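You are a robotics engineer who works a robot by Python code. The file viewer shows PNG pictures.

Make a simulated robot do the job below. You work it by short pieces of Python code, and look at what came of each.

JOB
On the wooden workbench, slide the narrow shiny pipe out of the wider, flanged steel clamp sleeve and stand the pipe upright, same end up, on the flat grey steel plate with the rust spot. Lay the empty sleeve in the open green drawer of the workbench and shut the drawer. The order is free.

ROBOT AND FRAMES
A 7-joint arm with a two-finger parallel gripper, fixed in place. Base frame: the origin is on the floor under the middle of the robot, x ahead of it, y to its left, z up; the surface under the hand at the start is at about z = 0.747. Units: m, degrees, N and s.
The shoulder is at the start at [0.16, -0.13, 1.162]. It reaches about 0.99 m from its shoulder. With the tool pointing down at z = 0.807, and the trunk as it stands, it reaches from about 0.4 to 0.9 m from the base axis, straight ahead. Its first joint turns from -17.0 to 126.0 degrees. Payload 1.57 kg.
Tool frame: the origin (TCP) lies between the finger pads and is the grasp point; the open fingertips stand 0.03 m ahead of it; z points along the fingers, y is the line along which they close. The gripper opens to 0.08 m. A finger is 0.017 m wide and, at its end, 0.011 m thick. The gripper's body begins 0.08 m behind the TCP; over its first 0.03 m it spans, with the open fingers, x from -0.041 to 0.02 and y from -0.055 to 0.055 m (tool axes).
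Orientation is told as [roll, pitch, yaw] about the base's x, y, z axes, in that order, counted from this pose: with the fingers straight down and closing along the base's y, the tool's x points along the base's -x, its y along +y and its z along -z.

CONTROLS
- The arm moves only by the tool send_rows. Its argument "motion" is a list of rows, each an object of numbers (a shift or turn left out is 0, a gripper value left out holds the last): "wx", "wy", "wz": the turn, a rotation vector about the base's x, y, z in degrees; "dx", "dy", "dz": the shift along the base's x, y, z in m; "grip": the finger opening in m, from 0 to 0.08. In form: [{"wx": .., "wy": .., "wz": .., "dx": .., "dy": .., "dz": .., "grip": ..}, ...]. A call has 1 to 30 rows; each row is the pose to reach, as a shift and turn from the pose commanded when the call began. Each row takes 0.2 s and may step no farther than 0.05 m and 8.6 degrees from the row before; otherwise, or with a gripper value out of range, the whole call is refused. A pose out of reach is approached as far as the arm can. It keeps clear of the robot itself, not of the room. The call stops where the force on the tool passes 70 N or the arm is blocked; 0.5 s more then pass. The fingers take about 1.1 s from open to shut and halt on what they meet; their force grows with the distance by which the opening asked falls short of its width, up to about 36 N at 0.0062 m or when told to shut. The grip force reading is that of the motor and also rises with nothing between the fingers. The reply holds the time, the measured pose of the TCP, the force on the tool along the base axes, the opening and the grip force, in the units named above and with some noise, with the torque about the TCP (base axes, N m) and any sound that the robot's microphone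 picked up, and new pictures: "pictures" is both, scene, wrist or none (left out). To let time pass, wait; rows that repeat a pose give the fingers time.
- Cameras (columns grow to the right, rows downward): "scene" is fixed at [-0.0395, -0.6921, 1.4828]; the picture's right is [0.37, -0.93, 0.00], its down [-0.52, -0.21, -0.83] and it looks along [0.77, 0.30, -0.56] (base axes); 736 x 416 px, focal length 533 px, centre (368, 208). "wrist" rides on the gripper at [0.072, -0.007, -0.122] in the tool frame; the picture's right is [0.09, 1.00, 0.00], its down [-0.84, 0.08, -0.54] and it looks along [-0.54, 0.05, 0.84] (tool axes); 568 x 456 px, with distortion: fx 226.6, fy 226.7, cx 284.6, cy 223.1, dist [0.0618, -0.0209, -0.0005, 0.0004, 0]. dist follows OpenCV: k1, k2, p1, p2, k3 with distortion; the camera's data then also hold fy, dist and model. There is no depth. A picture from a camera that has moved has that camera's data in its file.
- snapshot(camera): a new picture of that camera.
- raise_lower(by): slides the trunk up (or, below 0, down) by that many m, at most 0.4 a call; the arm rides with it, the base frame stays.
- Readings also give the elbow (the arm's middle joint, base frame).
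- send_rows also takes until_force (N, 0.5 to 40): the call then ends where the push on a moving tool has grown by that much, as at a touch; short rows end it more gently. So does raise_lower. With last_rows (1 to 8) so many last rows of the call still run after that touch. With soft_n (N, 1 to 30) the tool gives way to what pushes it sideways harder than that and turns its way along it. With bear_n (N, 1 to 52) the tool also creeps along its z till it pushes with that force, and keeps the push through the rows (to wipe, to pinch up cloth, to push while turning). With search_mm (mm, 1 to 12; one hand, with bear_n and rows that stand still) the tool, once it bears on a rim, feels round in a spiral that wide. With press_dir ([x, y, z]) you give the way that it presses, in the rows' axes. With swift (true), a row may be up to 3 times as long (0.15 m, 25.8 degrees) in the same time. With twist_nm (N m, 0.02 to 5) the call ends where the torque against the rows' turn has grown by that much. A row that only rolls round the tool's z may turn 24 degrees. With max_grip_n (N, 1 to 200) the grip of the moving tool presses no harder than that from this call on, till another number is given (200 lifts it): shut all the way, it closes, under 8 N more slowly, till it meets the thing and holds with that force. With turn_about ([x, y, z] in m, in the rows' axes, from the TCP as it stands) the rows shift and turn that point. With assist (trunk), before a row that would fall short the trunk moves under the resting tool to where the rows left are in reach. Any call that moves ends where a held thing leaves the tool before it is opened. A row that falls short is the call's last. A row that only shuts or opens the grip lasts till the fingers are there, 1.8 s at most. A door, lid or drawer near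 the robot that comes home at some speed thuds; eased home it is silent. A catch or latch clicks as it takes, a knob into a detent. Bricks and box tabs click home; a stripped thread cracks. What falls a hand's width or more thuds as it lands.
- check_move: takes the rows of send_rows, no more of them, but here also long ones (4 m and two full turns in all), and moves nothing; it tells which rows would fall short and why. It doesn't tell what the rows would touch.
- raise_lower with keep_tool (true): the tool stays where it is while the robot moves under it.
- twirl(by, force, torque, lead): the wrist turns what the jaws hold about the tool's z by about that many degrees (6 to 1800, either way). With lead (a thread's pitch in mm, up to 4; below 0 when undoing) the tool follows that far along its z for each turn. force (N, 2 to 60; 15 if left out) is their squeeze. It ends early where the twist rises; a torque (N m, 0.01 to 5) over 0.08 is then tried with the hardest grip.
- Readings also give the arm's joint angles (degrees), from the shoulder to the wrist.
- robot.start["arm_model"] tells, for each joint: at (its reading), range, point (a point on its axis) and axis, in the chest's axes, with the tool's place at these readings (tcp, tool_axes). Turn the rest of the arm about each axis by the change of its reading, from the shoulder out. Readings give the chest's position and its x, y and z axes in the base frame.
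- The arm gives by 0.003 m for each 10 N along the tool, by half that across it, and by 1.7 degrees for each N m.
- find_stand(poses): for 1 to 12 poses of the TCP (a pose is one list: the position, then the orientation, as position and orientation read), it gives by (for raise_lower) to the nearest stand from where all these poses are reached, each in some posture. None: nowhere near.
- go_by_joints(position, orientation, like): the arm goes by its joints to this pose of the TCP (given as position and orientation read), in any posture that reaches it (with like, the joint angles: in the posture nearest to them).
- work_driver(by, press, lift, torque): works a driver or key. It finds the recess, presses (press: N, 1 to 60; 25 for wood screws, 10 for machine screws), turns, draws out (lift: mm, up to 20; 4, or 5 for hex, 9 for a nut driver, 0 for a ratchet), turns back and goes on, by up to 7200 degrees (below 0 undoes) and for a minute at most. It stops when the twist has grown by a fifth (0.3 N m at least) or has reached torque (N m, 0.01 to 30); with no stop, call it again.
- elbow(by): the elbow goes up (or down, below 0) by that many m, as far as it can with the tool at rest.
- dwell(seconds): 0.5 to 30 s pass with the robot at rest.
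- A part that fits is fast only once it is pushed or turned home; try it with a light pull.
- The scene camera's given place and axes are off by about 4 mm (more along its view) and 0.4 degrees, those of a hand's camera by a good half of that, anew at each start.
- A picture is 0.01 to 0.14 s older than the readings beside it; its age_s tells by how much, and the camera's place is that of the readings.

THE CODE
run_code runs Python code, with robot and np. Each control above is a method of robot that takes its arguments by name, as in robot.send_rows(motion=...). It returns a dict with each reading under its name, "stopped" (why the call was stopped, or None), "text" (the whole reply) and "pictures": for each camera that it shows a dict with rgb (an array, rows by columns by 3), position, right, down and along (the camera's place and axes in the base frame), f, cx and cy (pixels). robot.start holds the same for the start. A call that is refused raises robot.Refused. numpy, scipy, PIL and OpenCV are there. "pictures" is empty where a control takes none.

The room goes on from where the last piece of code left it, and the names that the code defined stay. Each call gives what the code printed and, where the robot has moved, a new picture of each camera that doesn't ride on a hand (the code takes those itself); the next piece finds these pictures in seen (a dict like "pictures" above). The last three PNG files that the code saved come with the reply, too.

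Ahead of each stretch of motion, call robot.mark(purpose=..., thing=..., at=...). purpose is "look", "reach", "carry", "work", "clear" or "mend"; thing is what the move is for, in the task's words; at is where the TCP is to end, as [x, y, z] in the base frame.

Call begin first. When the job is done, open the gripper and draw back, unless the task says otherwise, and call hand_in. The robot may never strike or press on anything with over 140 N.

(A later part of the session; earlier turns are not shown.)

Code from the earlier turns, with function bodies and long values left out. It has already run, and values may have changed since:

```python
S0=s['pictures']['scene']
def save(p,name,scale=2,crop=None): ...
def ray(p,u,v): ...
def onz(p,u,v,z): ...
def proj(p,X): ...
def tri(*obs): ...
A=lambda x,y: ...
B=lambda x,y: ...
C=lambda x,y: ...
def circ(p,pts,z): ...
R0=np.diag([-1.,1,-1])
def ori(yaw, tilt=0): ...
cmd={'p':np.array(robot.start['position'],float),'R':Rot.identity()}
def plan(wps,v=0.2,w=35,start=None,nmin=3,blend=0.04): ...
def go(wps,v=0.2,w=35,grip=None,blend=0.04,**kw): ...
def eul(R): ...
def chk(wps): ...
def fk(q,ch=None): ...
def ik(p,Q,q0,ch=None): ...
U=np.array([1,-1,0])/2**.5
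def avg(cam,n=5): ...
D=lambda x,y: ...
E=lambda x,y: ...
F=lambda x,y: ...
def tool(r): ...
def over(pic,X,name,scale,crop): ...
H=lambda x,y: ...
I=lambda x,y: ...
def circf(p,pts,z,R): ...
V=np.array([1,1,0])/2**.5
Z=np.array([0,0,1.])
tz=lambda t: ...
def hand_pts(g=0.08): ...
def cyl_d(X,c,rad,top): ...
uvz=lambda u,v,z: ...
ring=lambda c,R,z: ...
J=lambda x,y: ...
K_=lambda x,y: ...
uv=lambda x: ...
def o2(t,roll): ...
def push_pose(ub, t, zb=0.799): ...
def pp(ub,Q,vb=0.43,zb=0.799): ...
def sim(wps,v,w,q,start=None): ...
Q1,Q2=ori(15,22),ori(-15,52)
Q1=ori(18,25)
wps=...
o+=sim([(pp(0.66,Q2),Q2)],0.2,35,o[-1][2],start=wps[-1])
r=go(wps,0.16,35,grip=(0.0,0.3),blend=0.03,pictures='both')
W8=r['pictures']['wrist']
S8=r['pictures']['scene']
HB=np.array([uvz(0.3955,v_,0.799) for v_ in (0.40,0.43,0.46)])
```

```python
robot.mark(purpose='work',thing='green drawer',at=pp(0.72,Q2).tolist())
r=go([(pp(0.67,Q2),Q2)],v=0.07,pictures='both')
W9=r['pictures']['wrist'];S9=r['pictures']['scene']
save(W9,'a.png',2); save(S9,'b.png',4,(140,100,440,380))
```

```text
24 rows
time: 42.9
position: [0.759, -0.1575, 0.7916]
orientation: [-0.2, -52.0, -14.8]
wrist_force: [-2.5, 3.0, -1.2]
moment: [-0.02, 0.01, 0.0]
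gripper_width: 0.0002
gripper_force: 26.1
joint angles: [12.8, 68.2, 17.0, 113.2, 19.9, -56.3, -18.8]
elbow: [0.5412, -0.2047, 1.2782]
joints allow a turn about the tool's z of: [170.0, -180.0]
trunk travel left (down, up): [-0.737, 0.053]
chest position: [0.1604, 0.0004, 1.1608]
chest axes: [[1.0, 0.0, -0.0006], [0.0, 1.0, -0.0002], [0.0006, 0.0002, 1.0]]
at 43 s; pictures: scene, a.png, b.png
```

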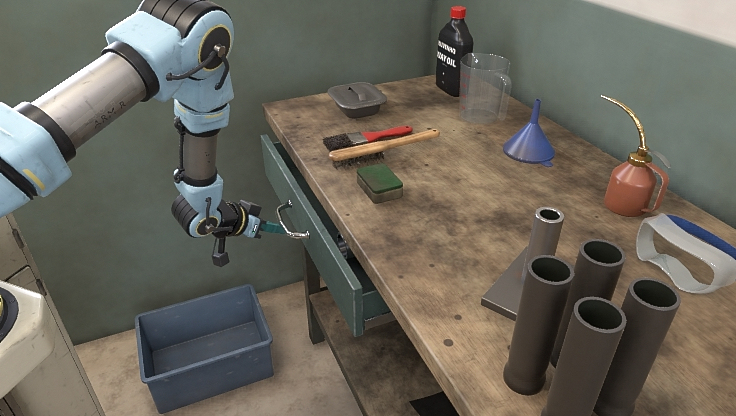

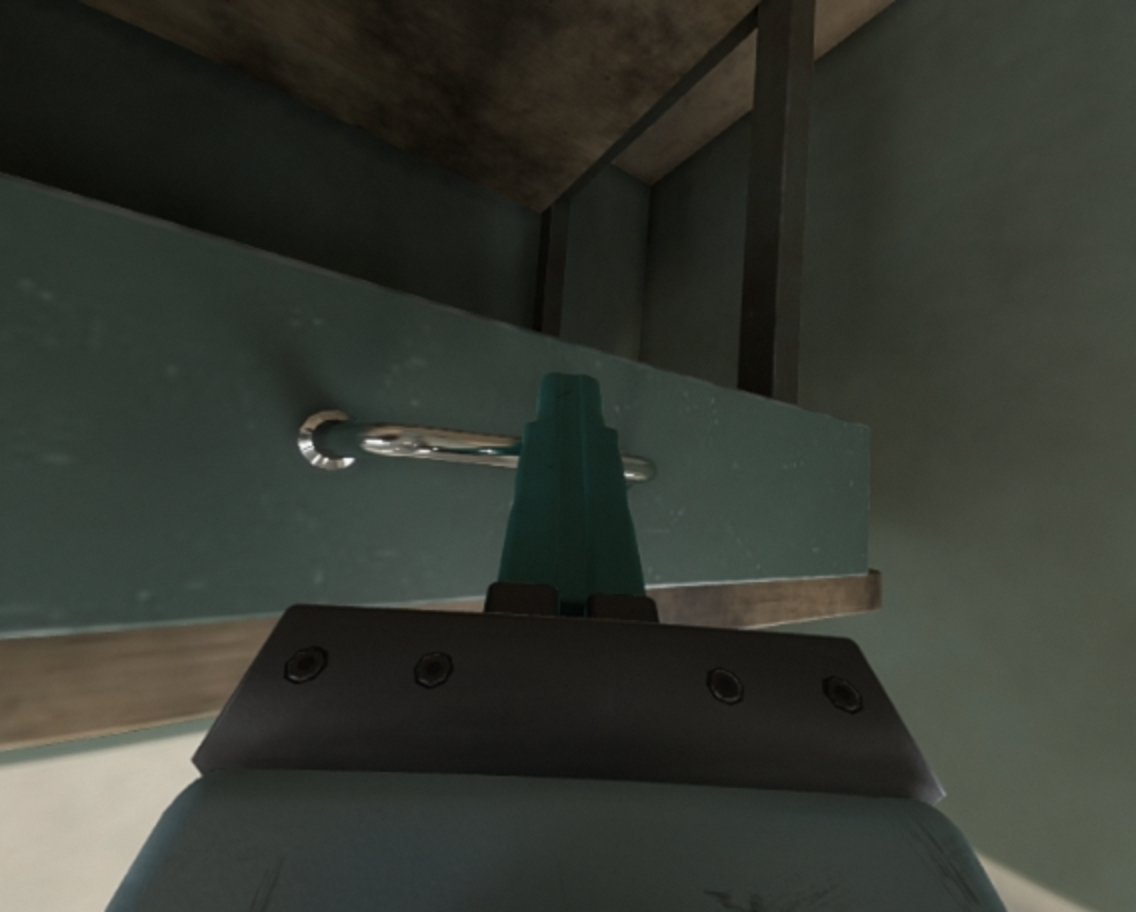

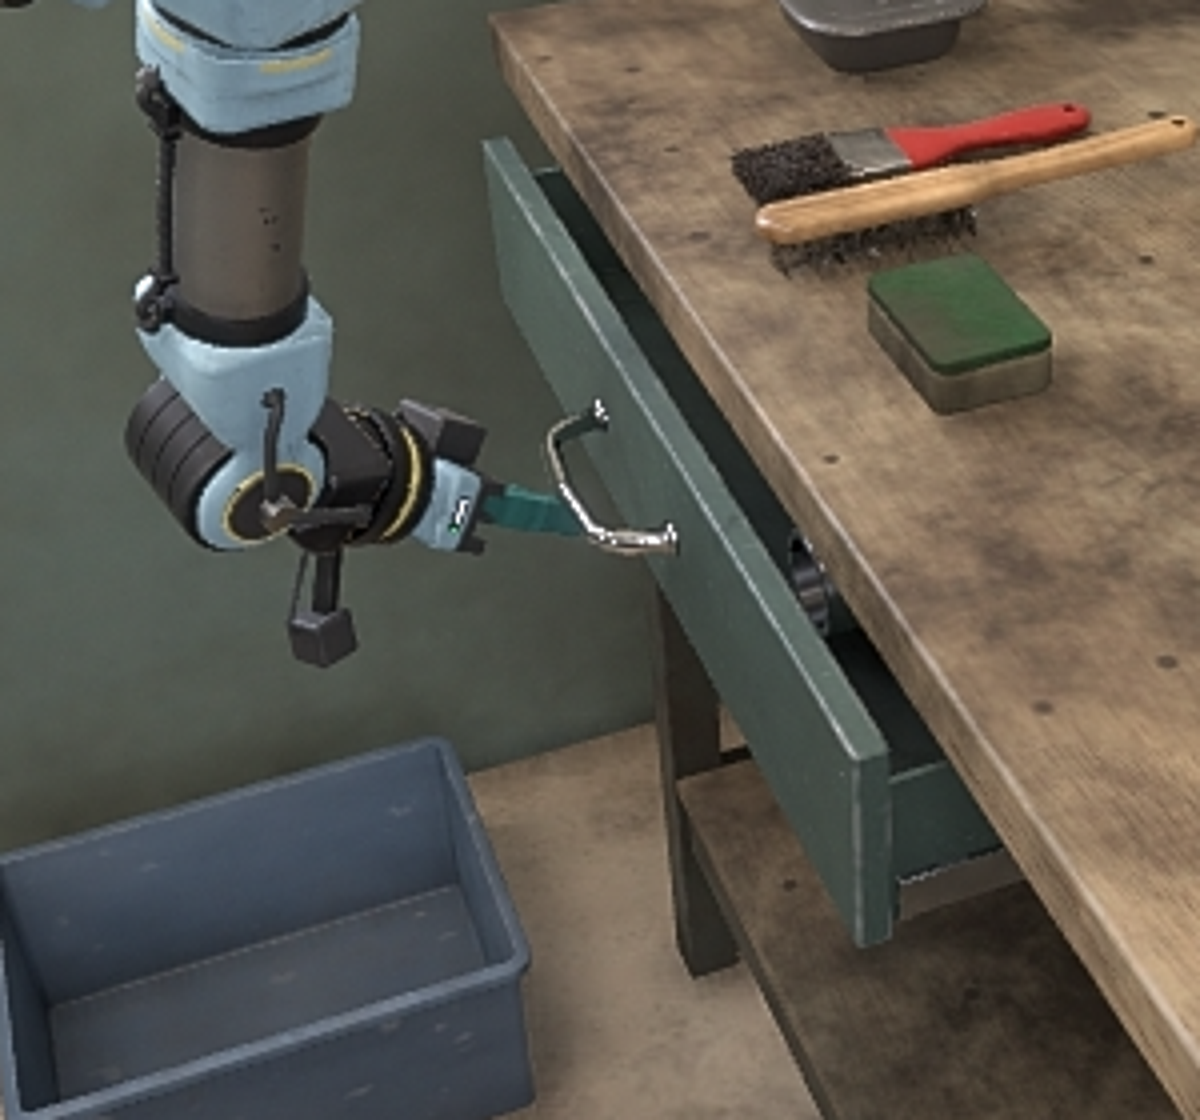

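```python
p,R=tool(r);X=hand_pts(0)@R.T+p
print('room to bench edge',0.741-(X[X[:,2]>0.85]@U).max())
print('front',uv(onz(S9,140+853/4-.5,100+760/4-.5,0.853)))
r=go([(cmd['p']+0.075*U,Q2)],v=0.024,until_force=14,pictures='both')
print(uv(np.array(r['position'])))
W10=r['pictures']['wrist'];S10=r['pictures']['scene']
save(W10,'a.png',2); save(S10,'b.png',4,(140,100,440,380))
```

```text
room to bench edge 0.09608169298240166
front [0.7069 0.114  0.853 ]
19 rows
time: 47.1
position: [0.814, -0.2137, 0.7936]
orientation: [-0.2, -52.0, -14.9]
wrist_force: [-0.4, -0.7, -3.4]
moment: [0.05, 0.01, -0.03]
gripper_width: 0.0002
gripper_force: 26.5
joint angles: [16.5, 69.1, 14.8, 103.1, 16.2, -46.0, -20.1]
elbow: [0.5369, -0.2289, 1.271]
joints allow a turn about the tool's z of: [170.0, -200.0]
trunk travel left (down, up): [-0.737, 0.053]
chest position: [0.1606, 0.0002, 1.1608]
chest axes: [[1.0, 0.0, -0.0008], [0.0, 1.0, 0.0], [0.0008, 0.0, 1.0]]
[0.7267 0.4245 0.7936]
at 47 s; pictures: scene, a.png, b.png
```

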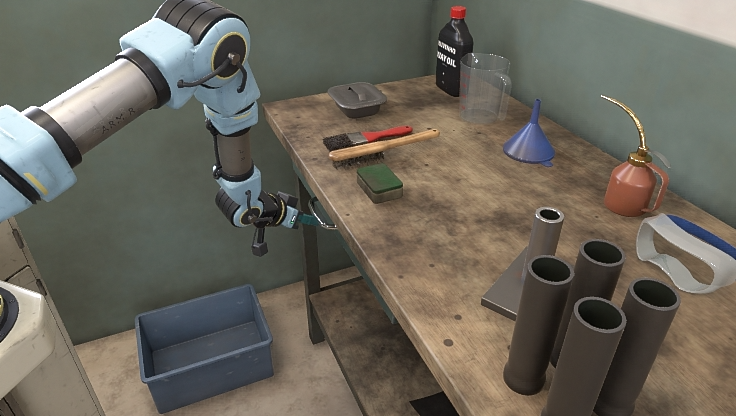

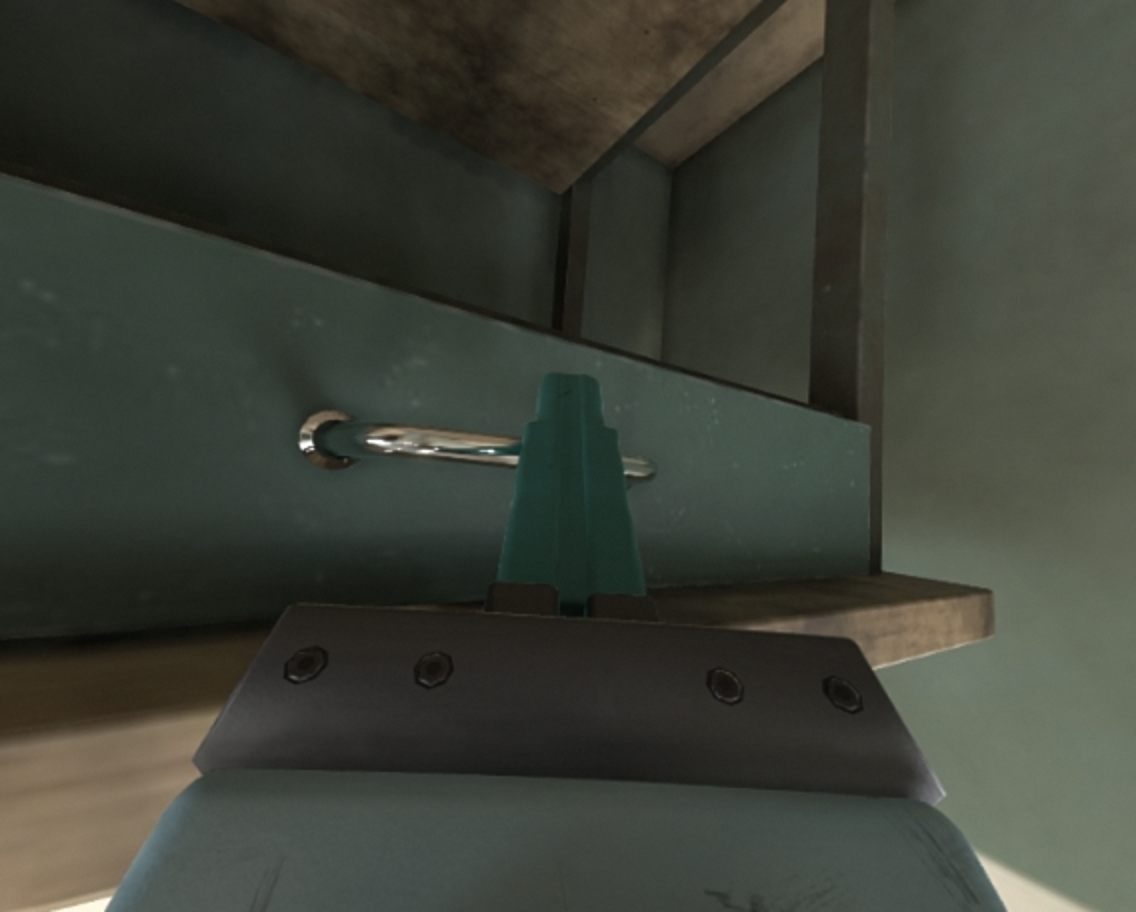

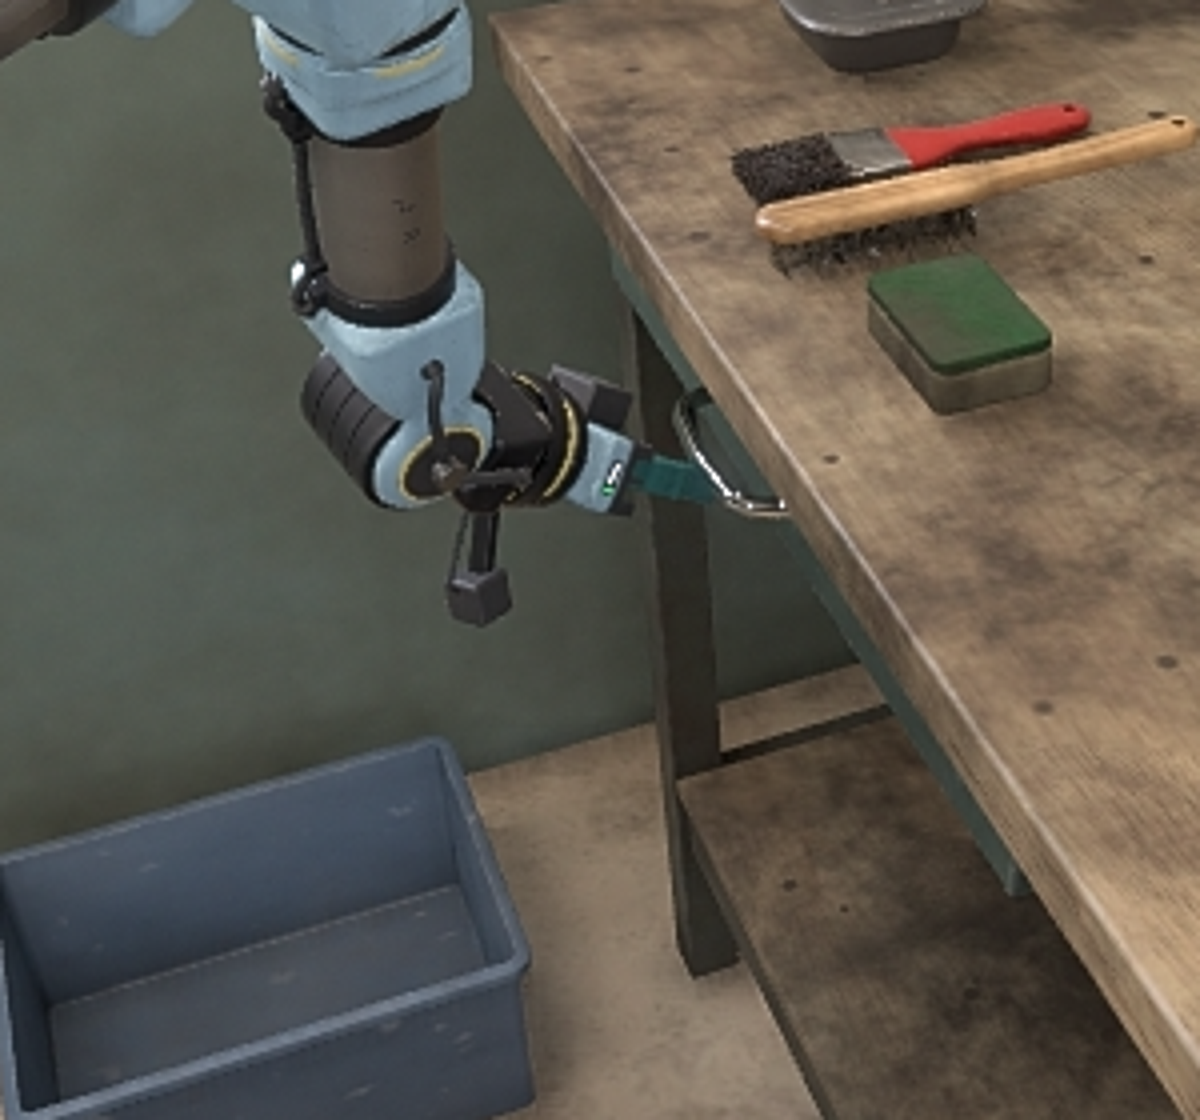

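```python
M=lambda x,y:(140+x/4-.5,100+y/4-.5)
print('leg foot',uv(onz(S10,*M(693,978),0)),uv(onz(S10,*M(677,945),0)))
print('front low corner',uv(onz(S9,*M(860,947),0.738)),uv(onz(S10,*M(1010,895),0.738)))
print('leg', uv(tri((W9,*E(812,60)),(W10,*E(893,5)))[0]))
o_,d_=ray(W10,*E(882,570));print([uv(o_+d_*(v_-o_@V)/(d_@V)) for v_ in (.78,.80,.82)])
o_,d_=ray(W10,*E(857,410));print([uv(o_+d_*(v_-o_@V)/(d_@V)) for v_ in (.75,.76,.77)])
o_,d_=ray(W10,*E(870,430));print([uv(o_+d_*(v_-o_@V)/(d_@V)) for v_ in (.75,.755)])
for Q in (Q2,ori(-20,56),ori(-22,58)):
    p=pp(0.765,Q);R=Q.as_matrix()@R0
    X=np.r_[hand_pts(0),[(-.068,y,z) for y in(-.025,.025) for z in(-.095,-.14)]]@R.T+p
    print(uv(p),0.741-(X[X[:,2]>0.85]@U).max())
```

```text
leg foot [0.8005 0.7629 0.    ] [0.7996 0.8058 0.    ]
front low corner [0.7079 0.1127 0.738 ] [0.7849 0.1144 0.738 ]
leg [0.807  0.8116 0.3131]
[array([0.7918, 0.78  , 0.8556]), array([0.8003, 0.8   , 0.8577]), array([0.8089, 0.82  , 0.8598])]
[array([0.7978, 0.75  , 0.7262]), array([0.8025, 0.76  , 0.7241]), array([0.8072, 0.77  , 0.722 ])]
[array([0.7879, 0.75  , 0.7437]), array([0.7902, 0.755 , 0.7428])]
[0.7456 0.4253 0.794 ] -0.0015268851974108433
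[0.7464 0.4258 0.7929] 0.008628259479412814
[0.7468 0.426  0.7924] 0.013198985388093498
at 47 s; pictures: none, as the robot has not moved
```

```python
Q3=ori(-22,58)
robot.mark(purpose='work',thing='green drawer',at=pp(0.76,Q3).tolist())
r=go([(pp(0.769,Q3),Q3)],v=0.014,until_force=14,pictures='both')
print(uv(np.array(r['position'])))
W11=r['pictures']['wrist'];S11=r['pictures']['scene']
save(W11,'a.png',2); save(S11,'b.png',4,(140,100,440,380))
```

```text
13 rows
time: 50.3
position: [0.8261, -0.2246, 0.7885]
orientation: [0.3, -57.4, -21.9]
wrist_force: [-2.4, 1.2, -2.5]
moment: [0.05, -0.02, 0.02]
gripper_width: 0.0002
gripper_force: 26.9
joint angles: [14.5, 72.1, 14.4, 100.0, 21.5, -53.3, -18.7]
elbow: [0.5454, -0.2169, 1.2505]
joints allow a turn about the tool's z of: [170.0, -190.0]
trunk travel left (down, up): [-0.736, 0.054]
chest position: [0.1606, 0.0002, 1.1608]
chest axes: [[1.0, -0.0001, -0.0007], [0.0001, 1.0, -0.0001], [0.0007, 0.0001, 1.0]]
heard: click
stopped in row 13: the force on the tool changed by as much as was asked; the commanded pose now lies on the row's line, as far along as the tool got
[0.743  0.4253 0.7885]
at 50 s; pictures: scene, a.png, b.png
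```

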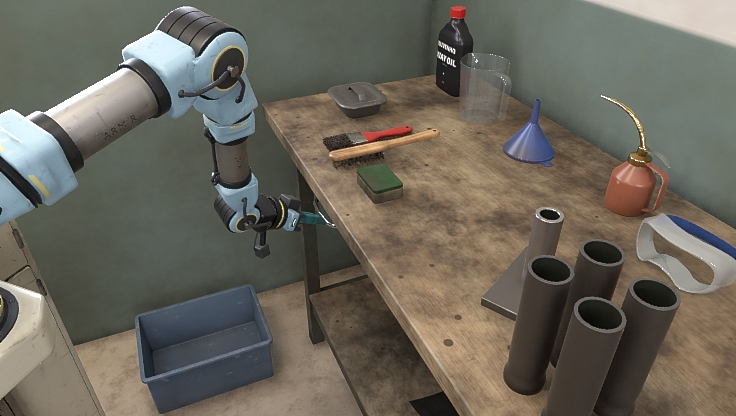

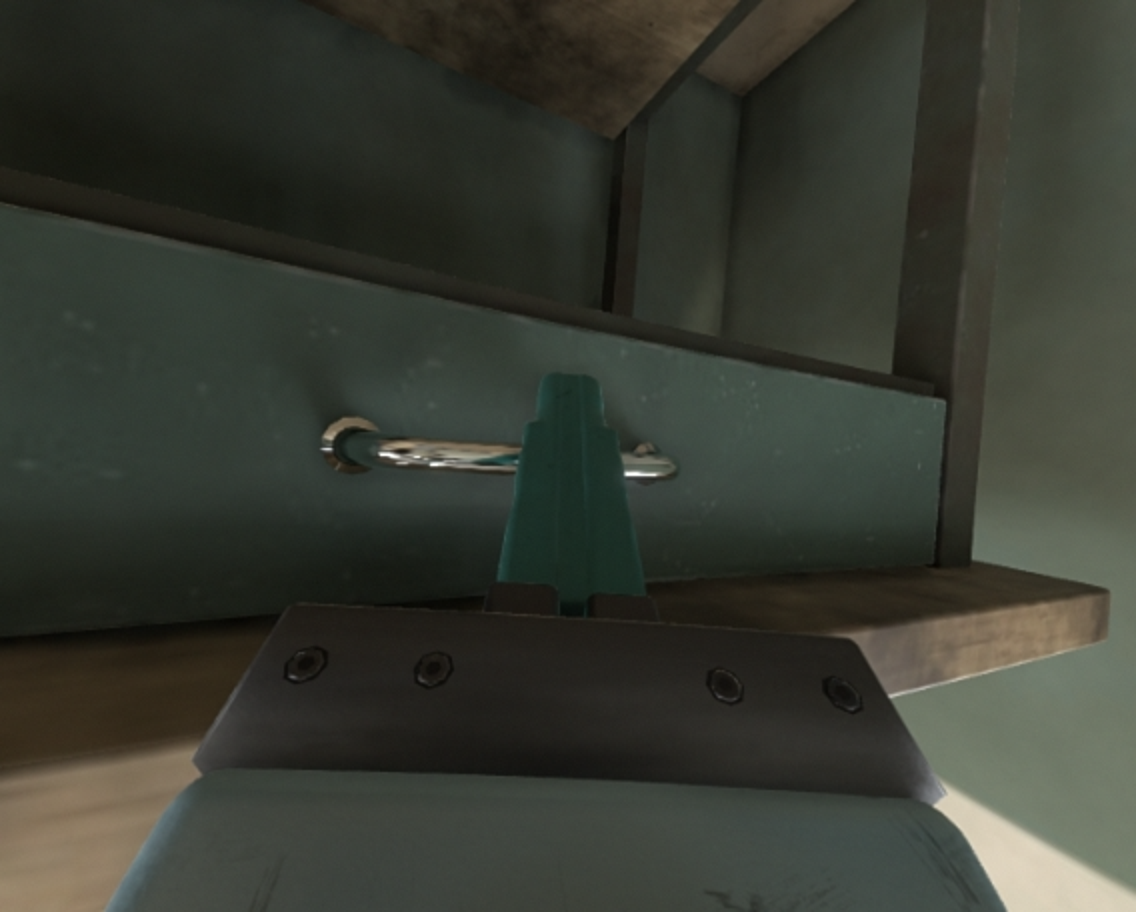

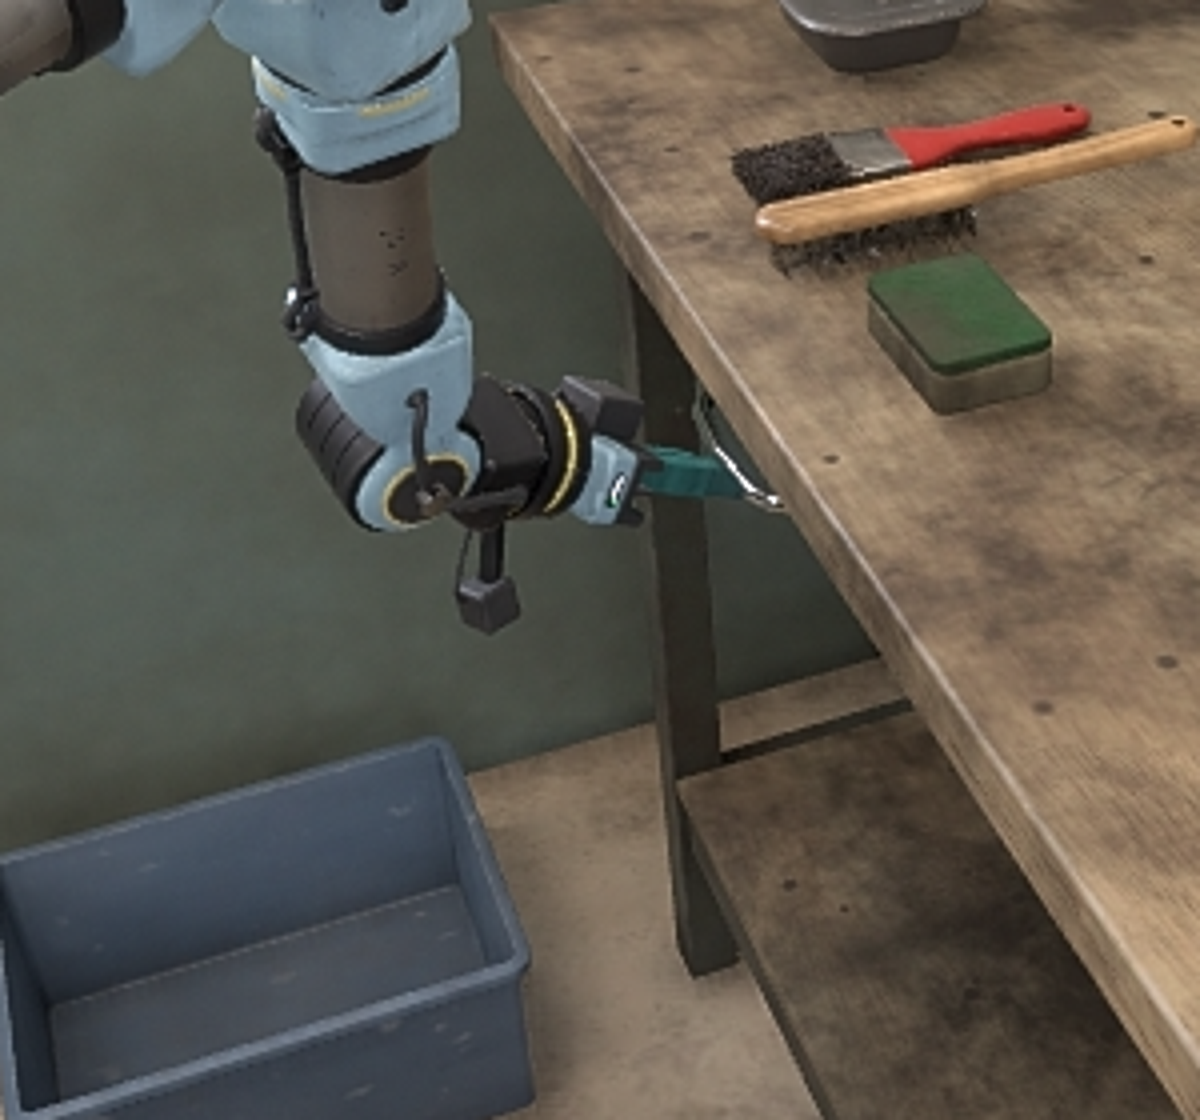

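```python
end=cmd['p']-0.15*U+0.06*Z
robot.mark(purpose='clear',thing='green drawer',at=end.tolist())
r=go([(end,cmd['R'])],v=0.11,grip=(0.08,0.35),pictures='both')
Sf=robot.snapshot(camera='scene')['pictures']['scene'];wf=robot.snapshot(camera='wrist');Wf=wf['pictures']['wrist']
print(wf.get('gripper_width'))
save(Wf,'a.png',2); save(np.vstack([S0['rgb'],Sf['rgb']]),'b.png',1.7)
```

```text
11 rows
time: 52.7
position: [0.72, -0.1177, 0.8535]
orientation: [0.3, -57.8, -22.1]
wrist_force: [-0.6, 0.2, -0.4]
moment: [-0.02, -0.02, -0.02]
gripper_width: 0.0796
gripper_force: 0.1
joint angles: [6.3, 62.5, 20.1, 122.6, 32.4, -69.5, -15.2]
elbow: [0.5307, -0.1565, 1.3119]
joints allow a turn about the tool's z of: [190.0, -170.0]
trunk travel left (down, up): [-0.736, 0.054]
chest position: [0.1604, 0.0004, 1.1608]
chest axes: [[1.0, 0.0, -0.0006], [0.0, 1.0, -0.0002], [0.0006, 0.0002, 1.0]]
None
at 53 s; pictures: scene, a.png, b.png
```

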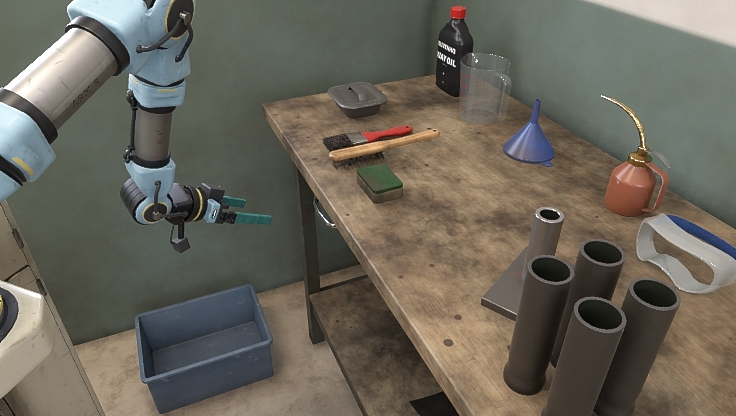

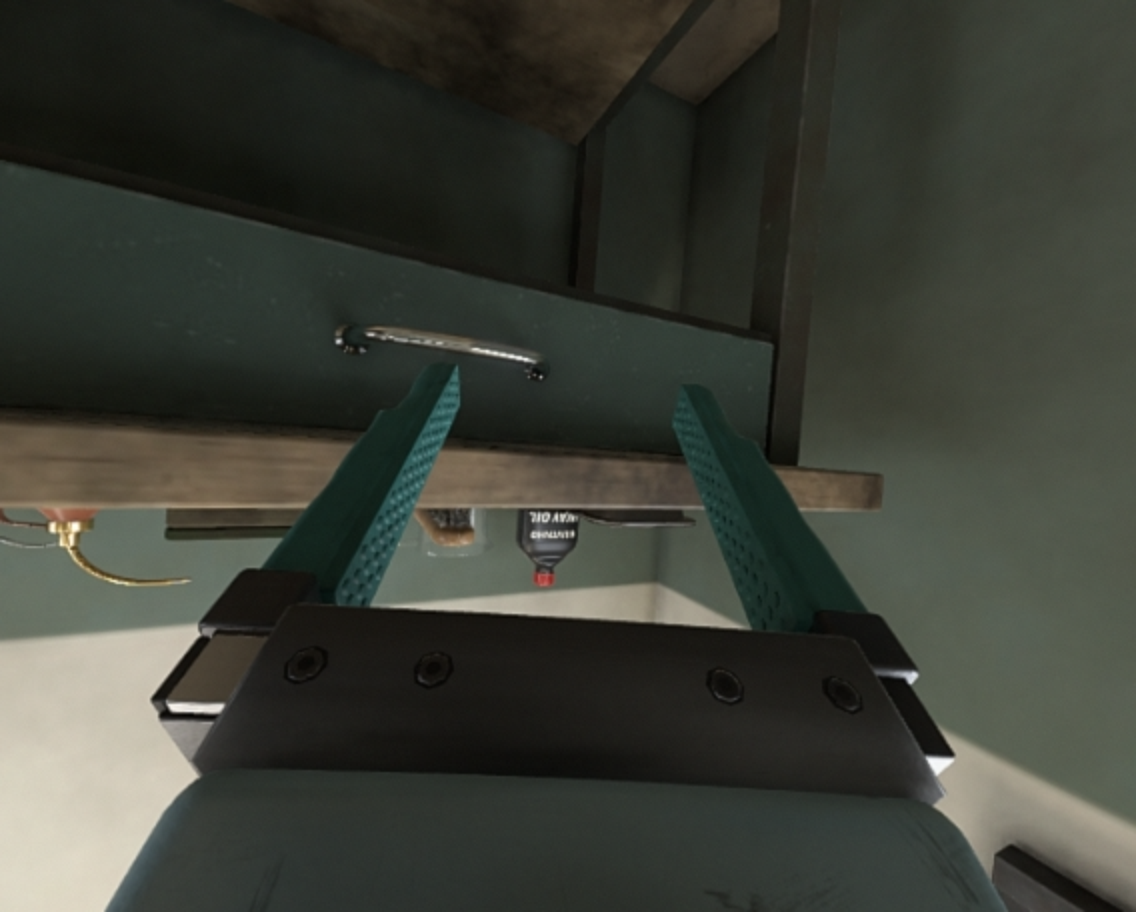

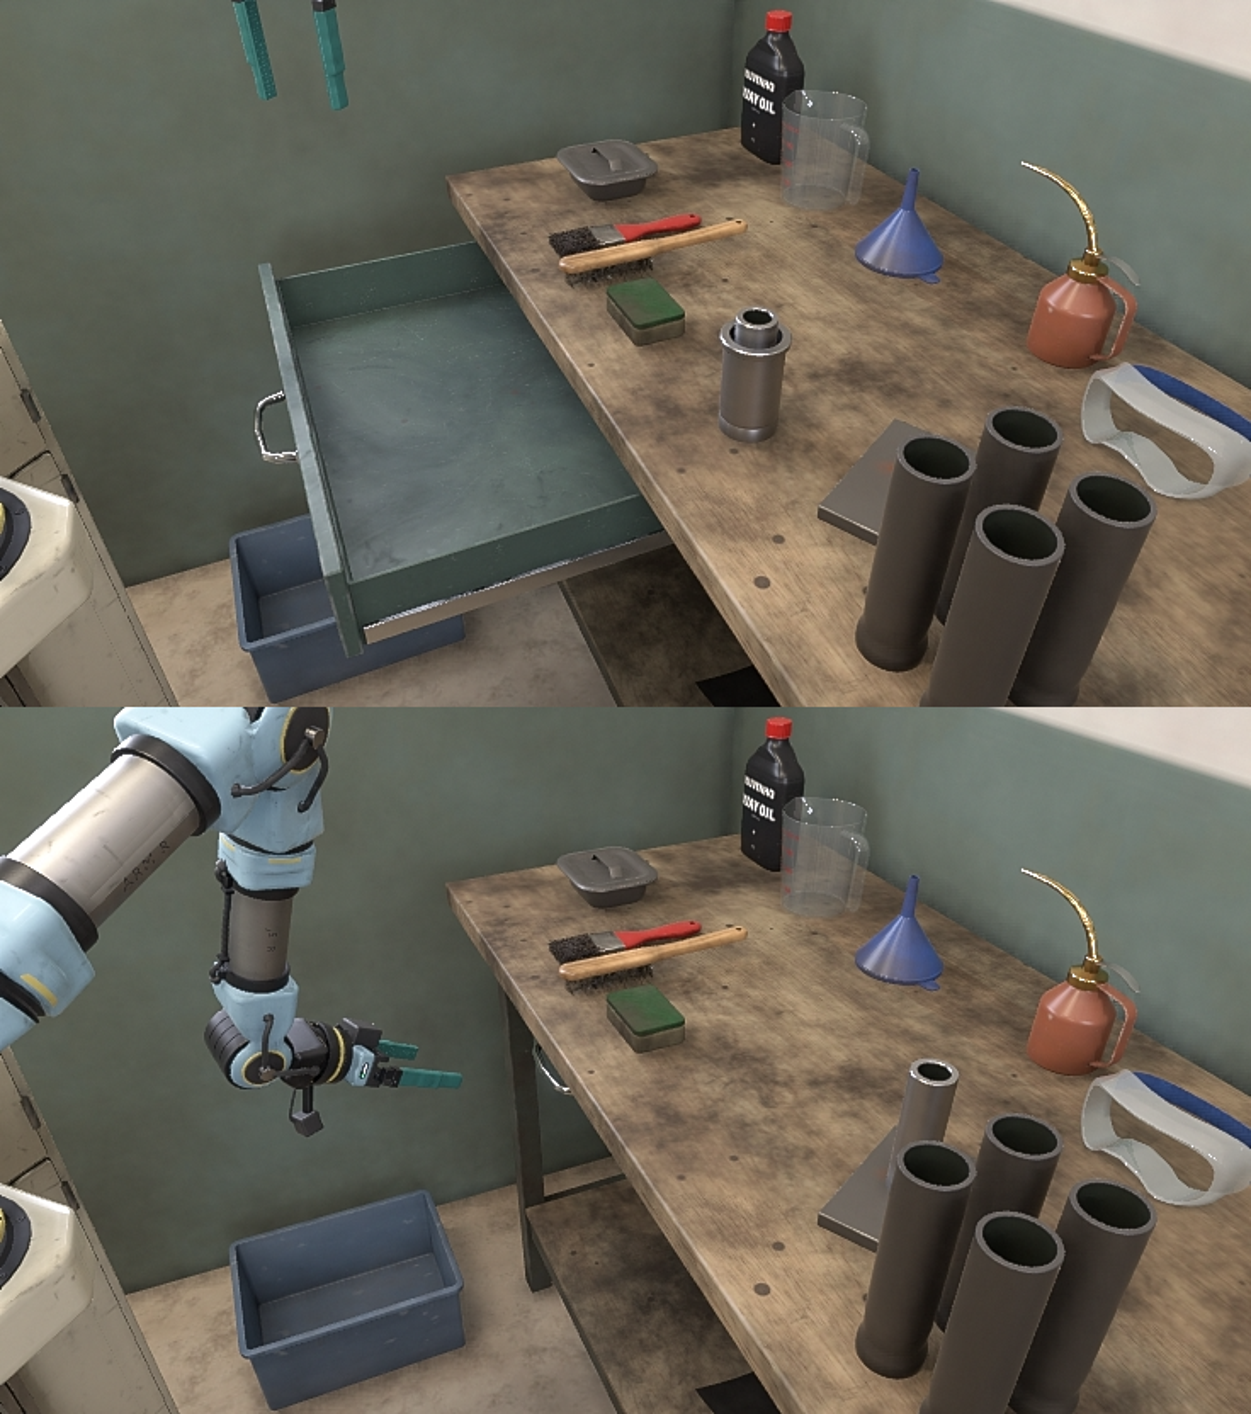

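Request:
hand_in()

```text
Handed in.
```

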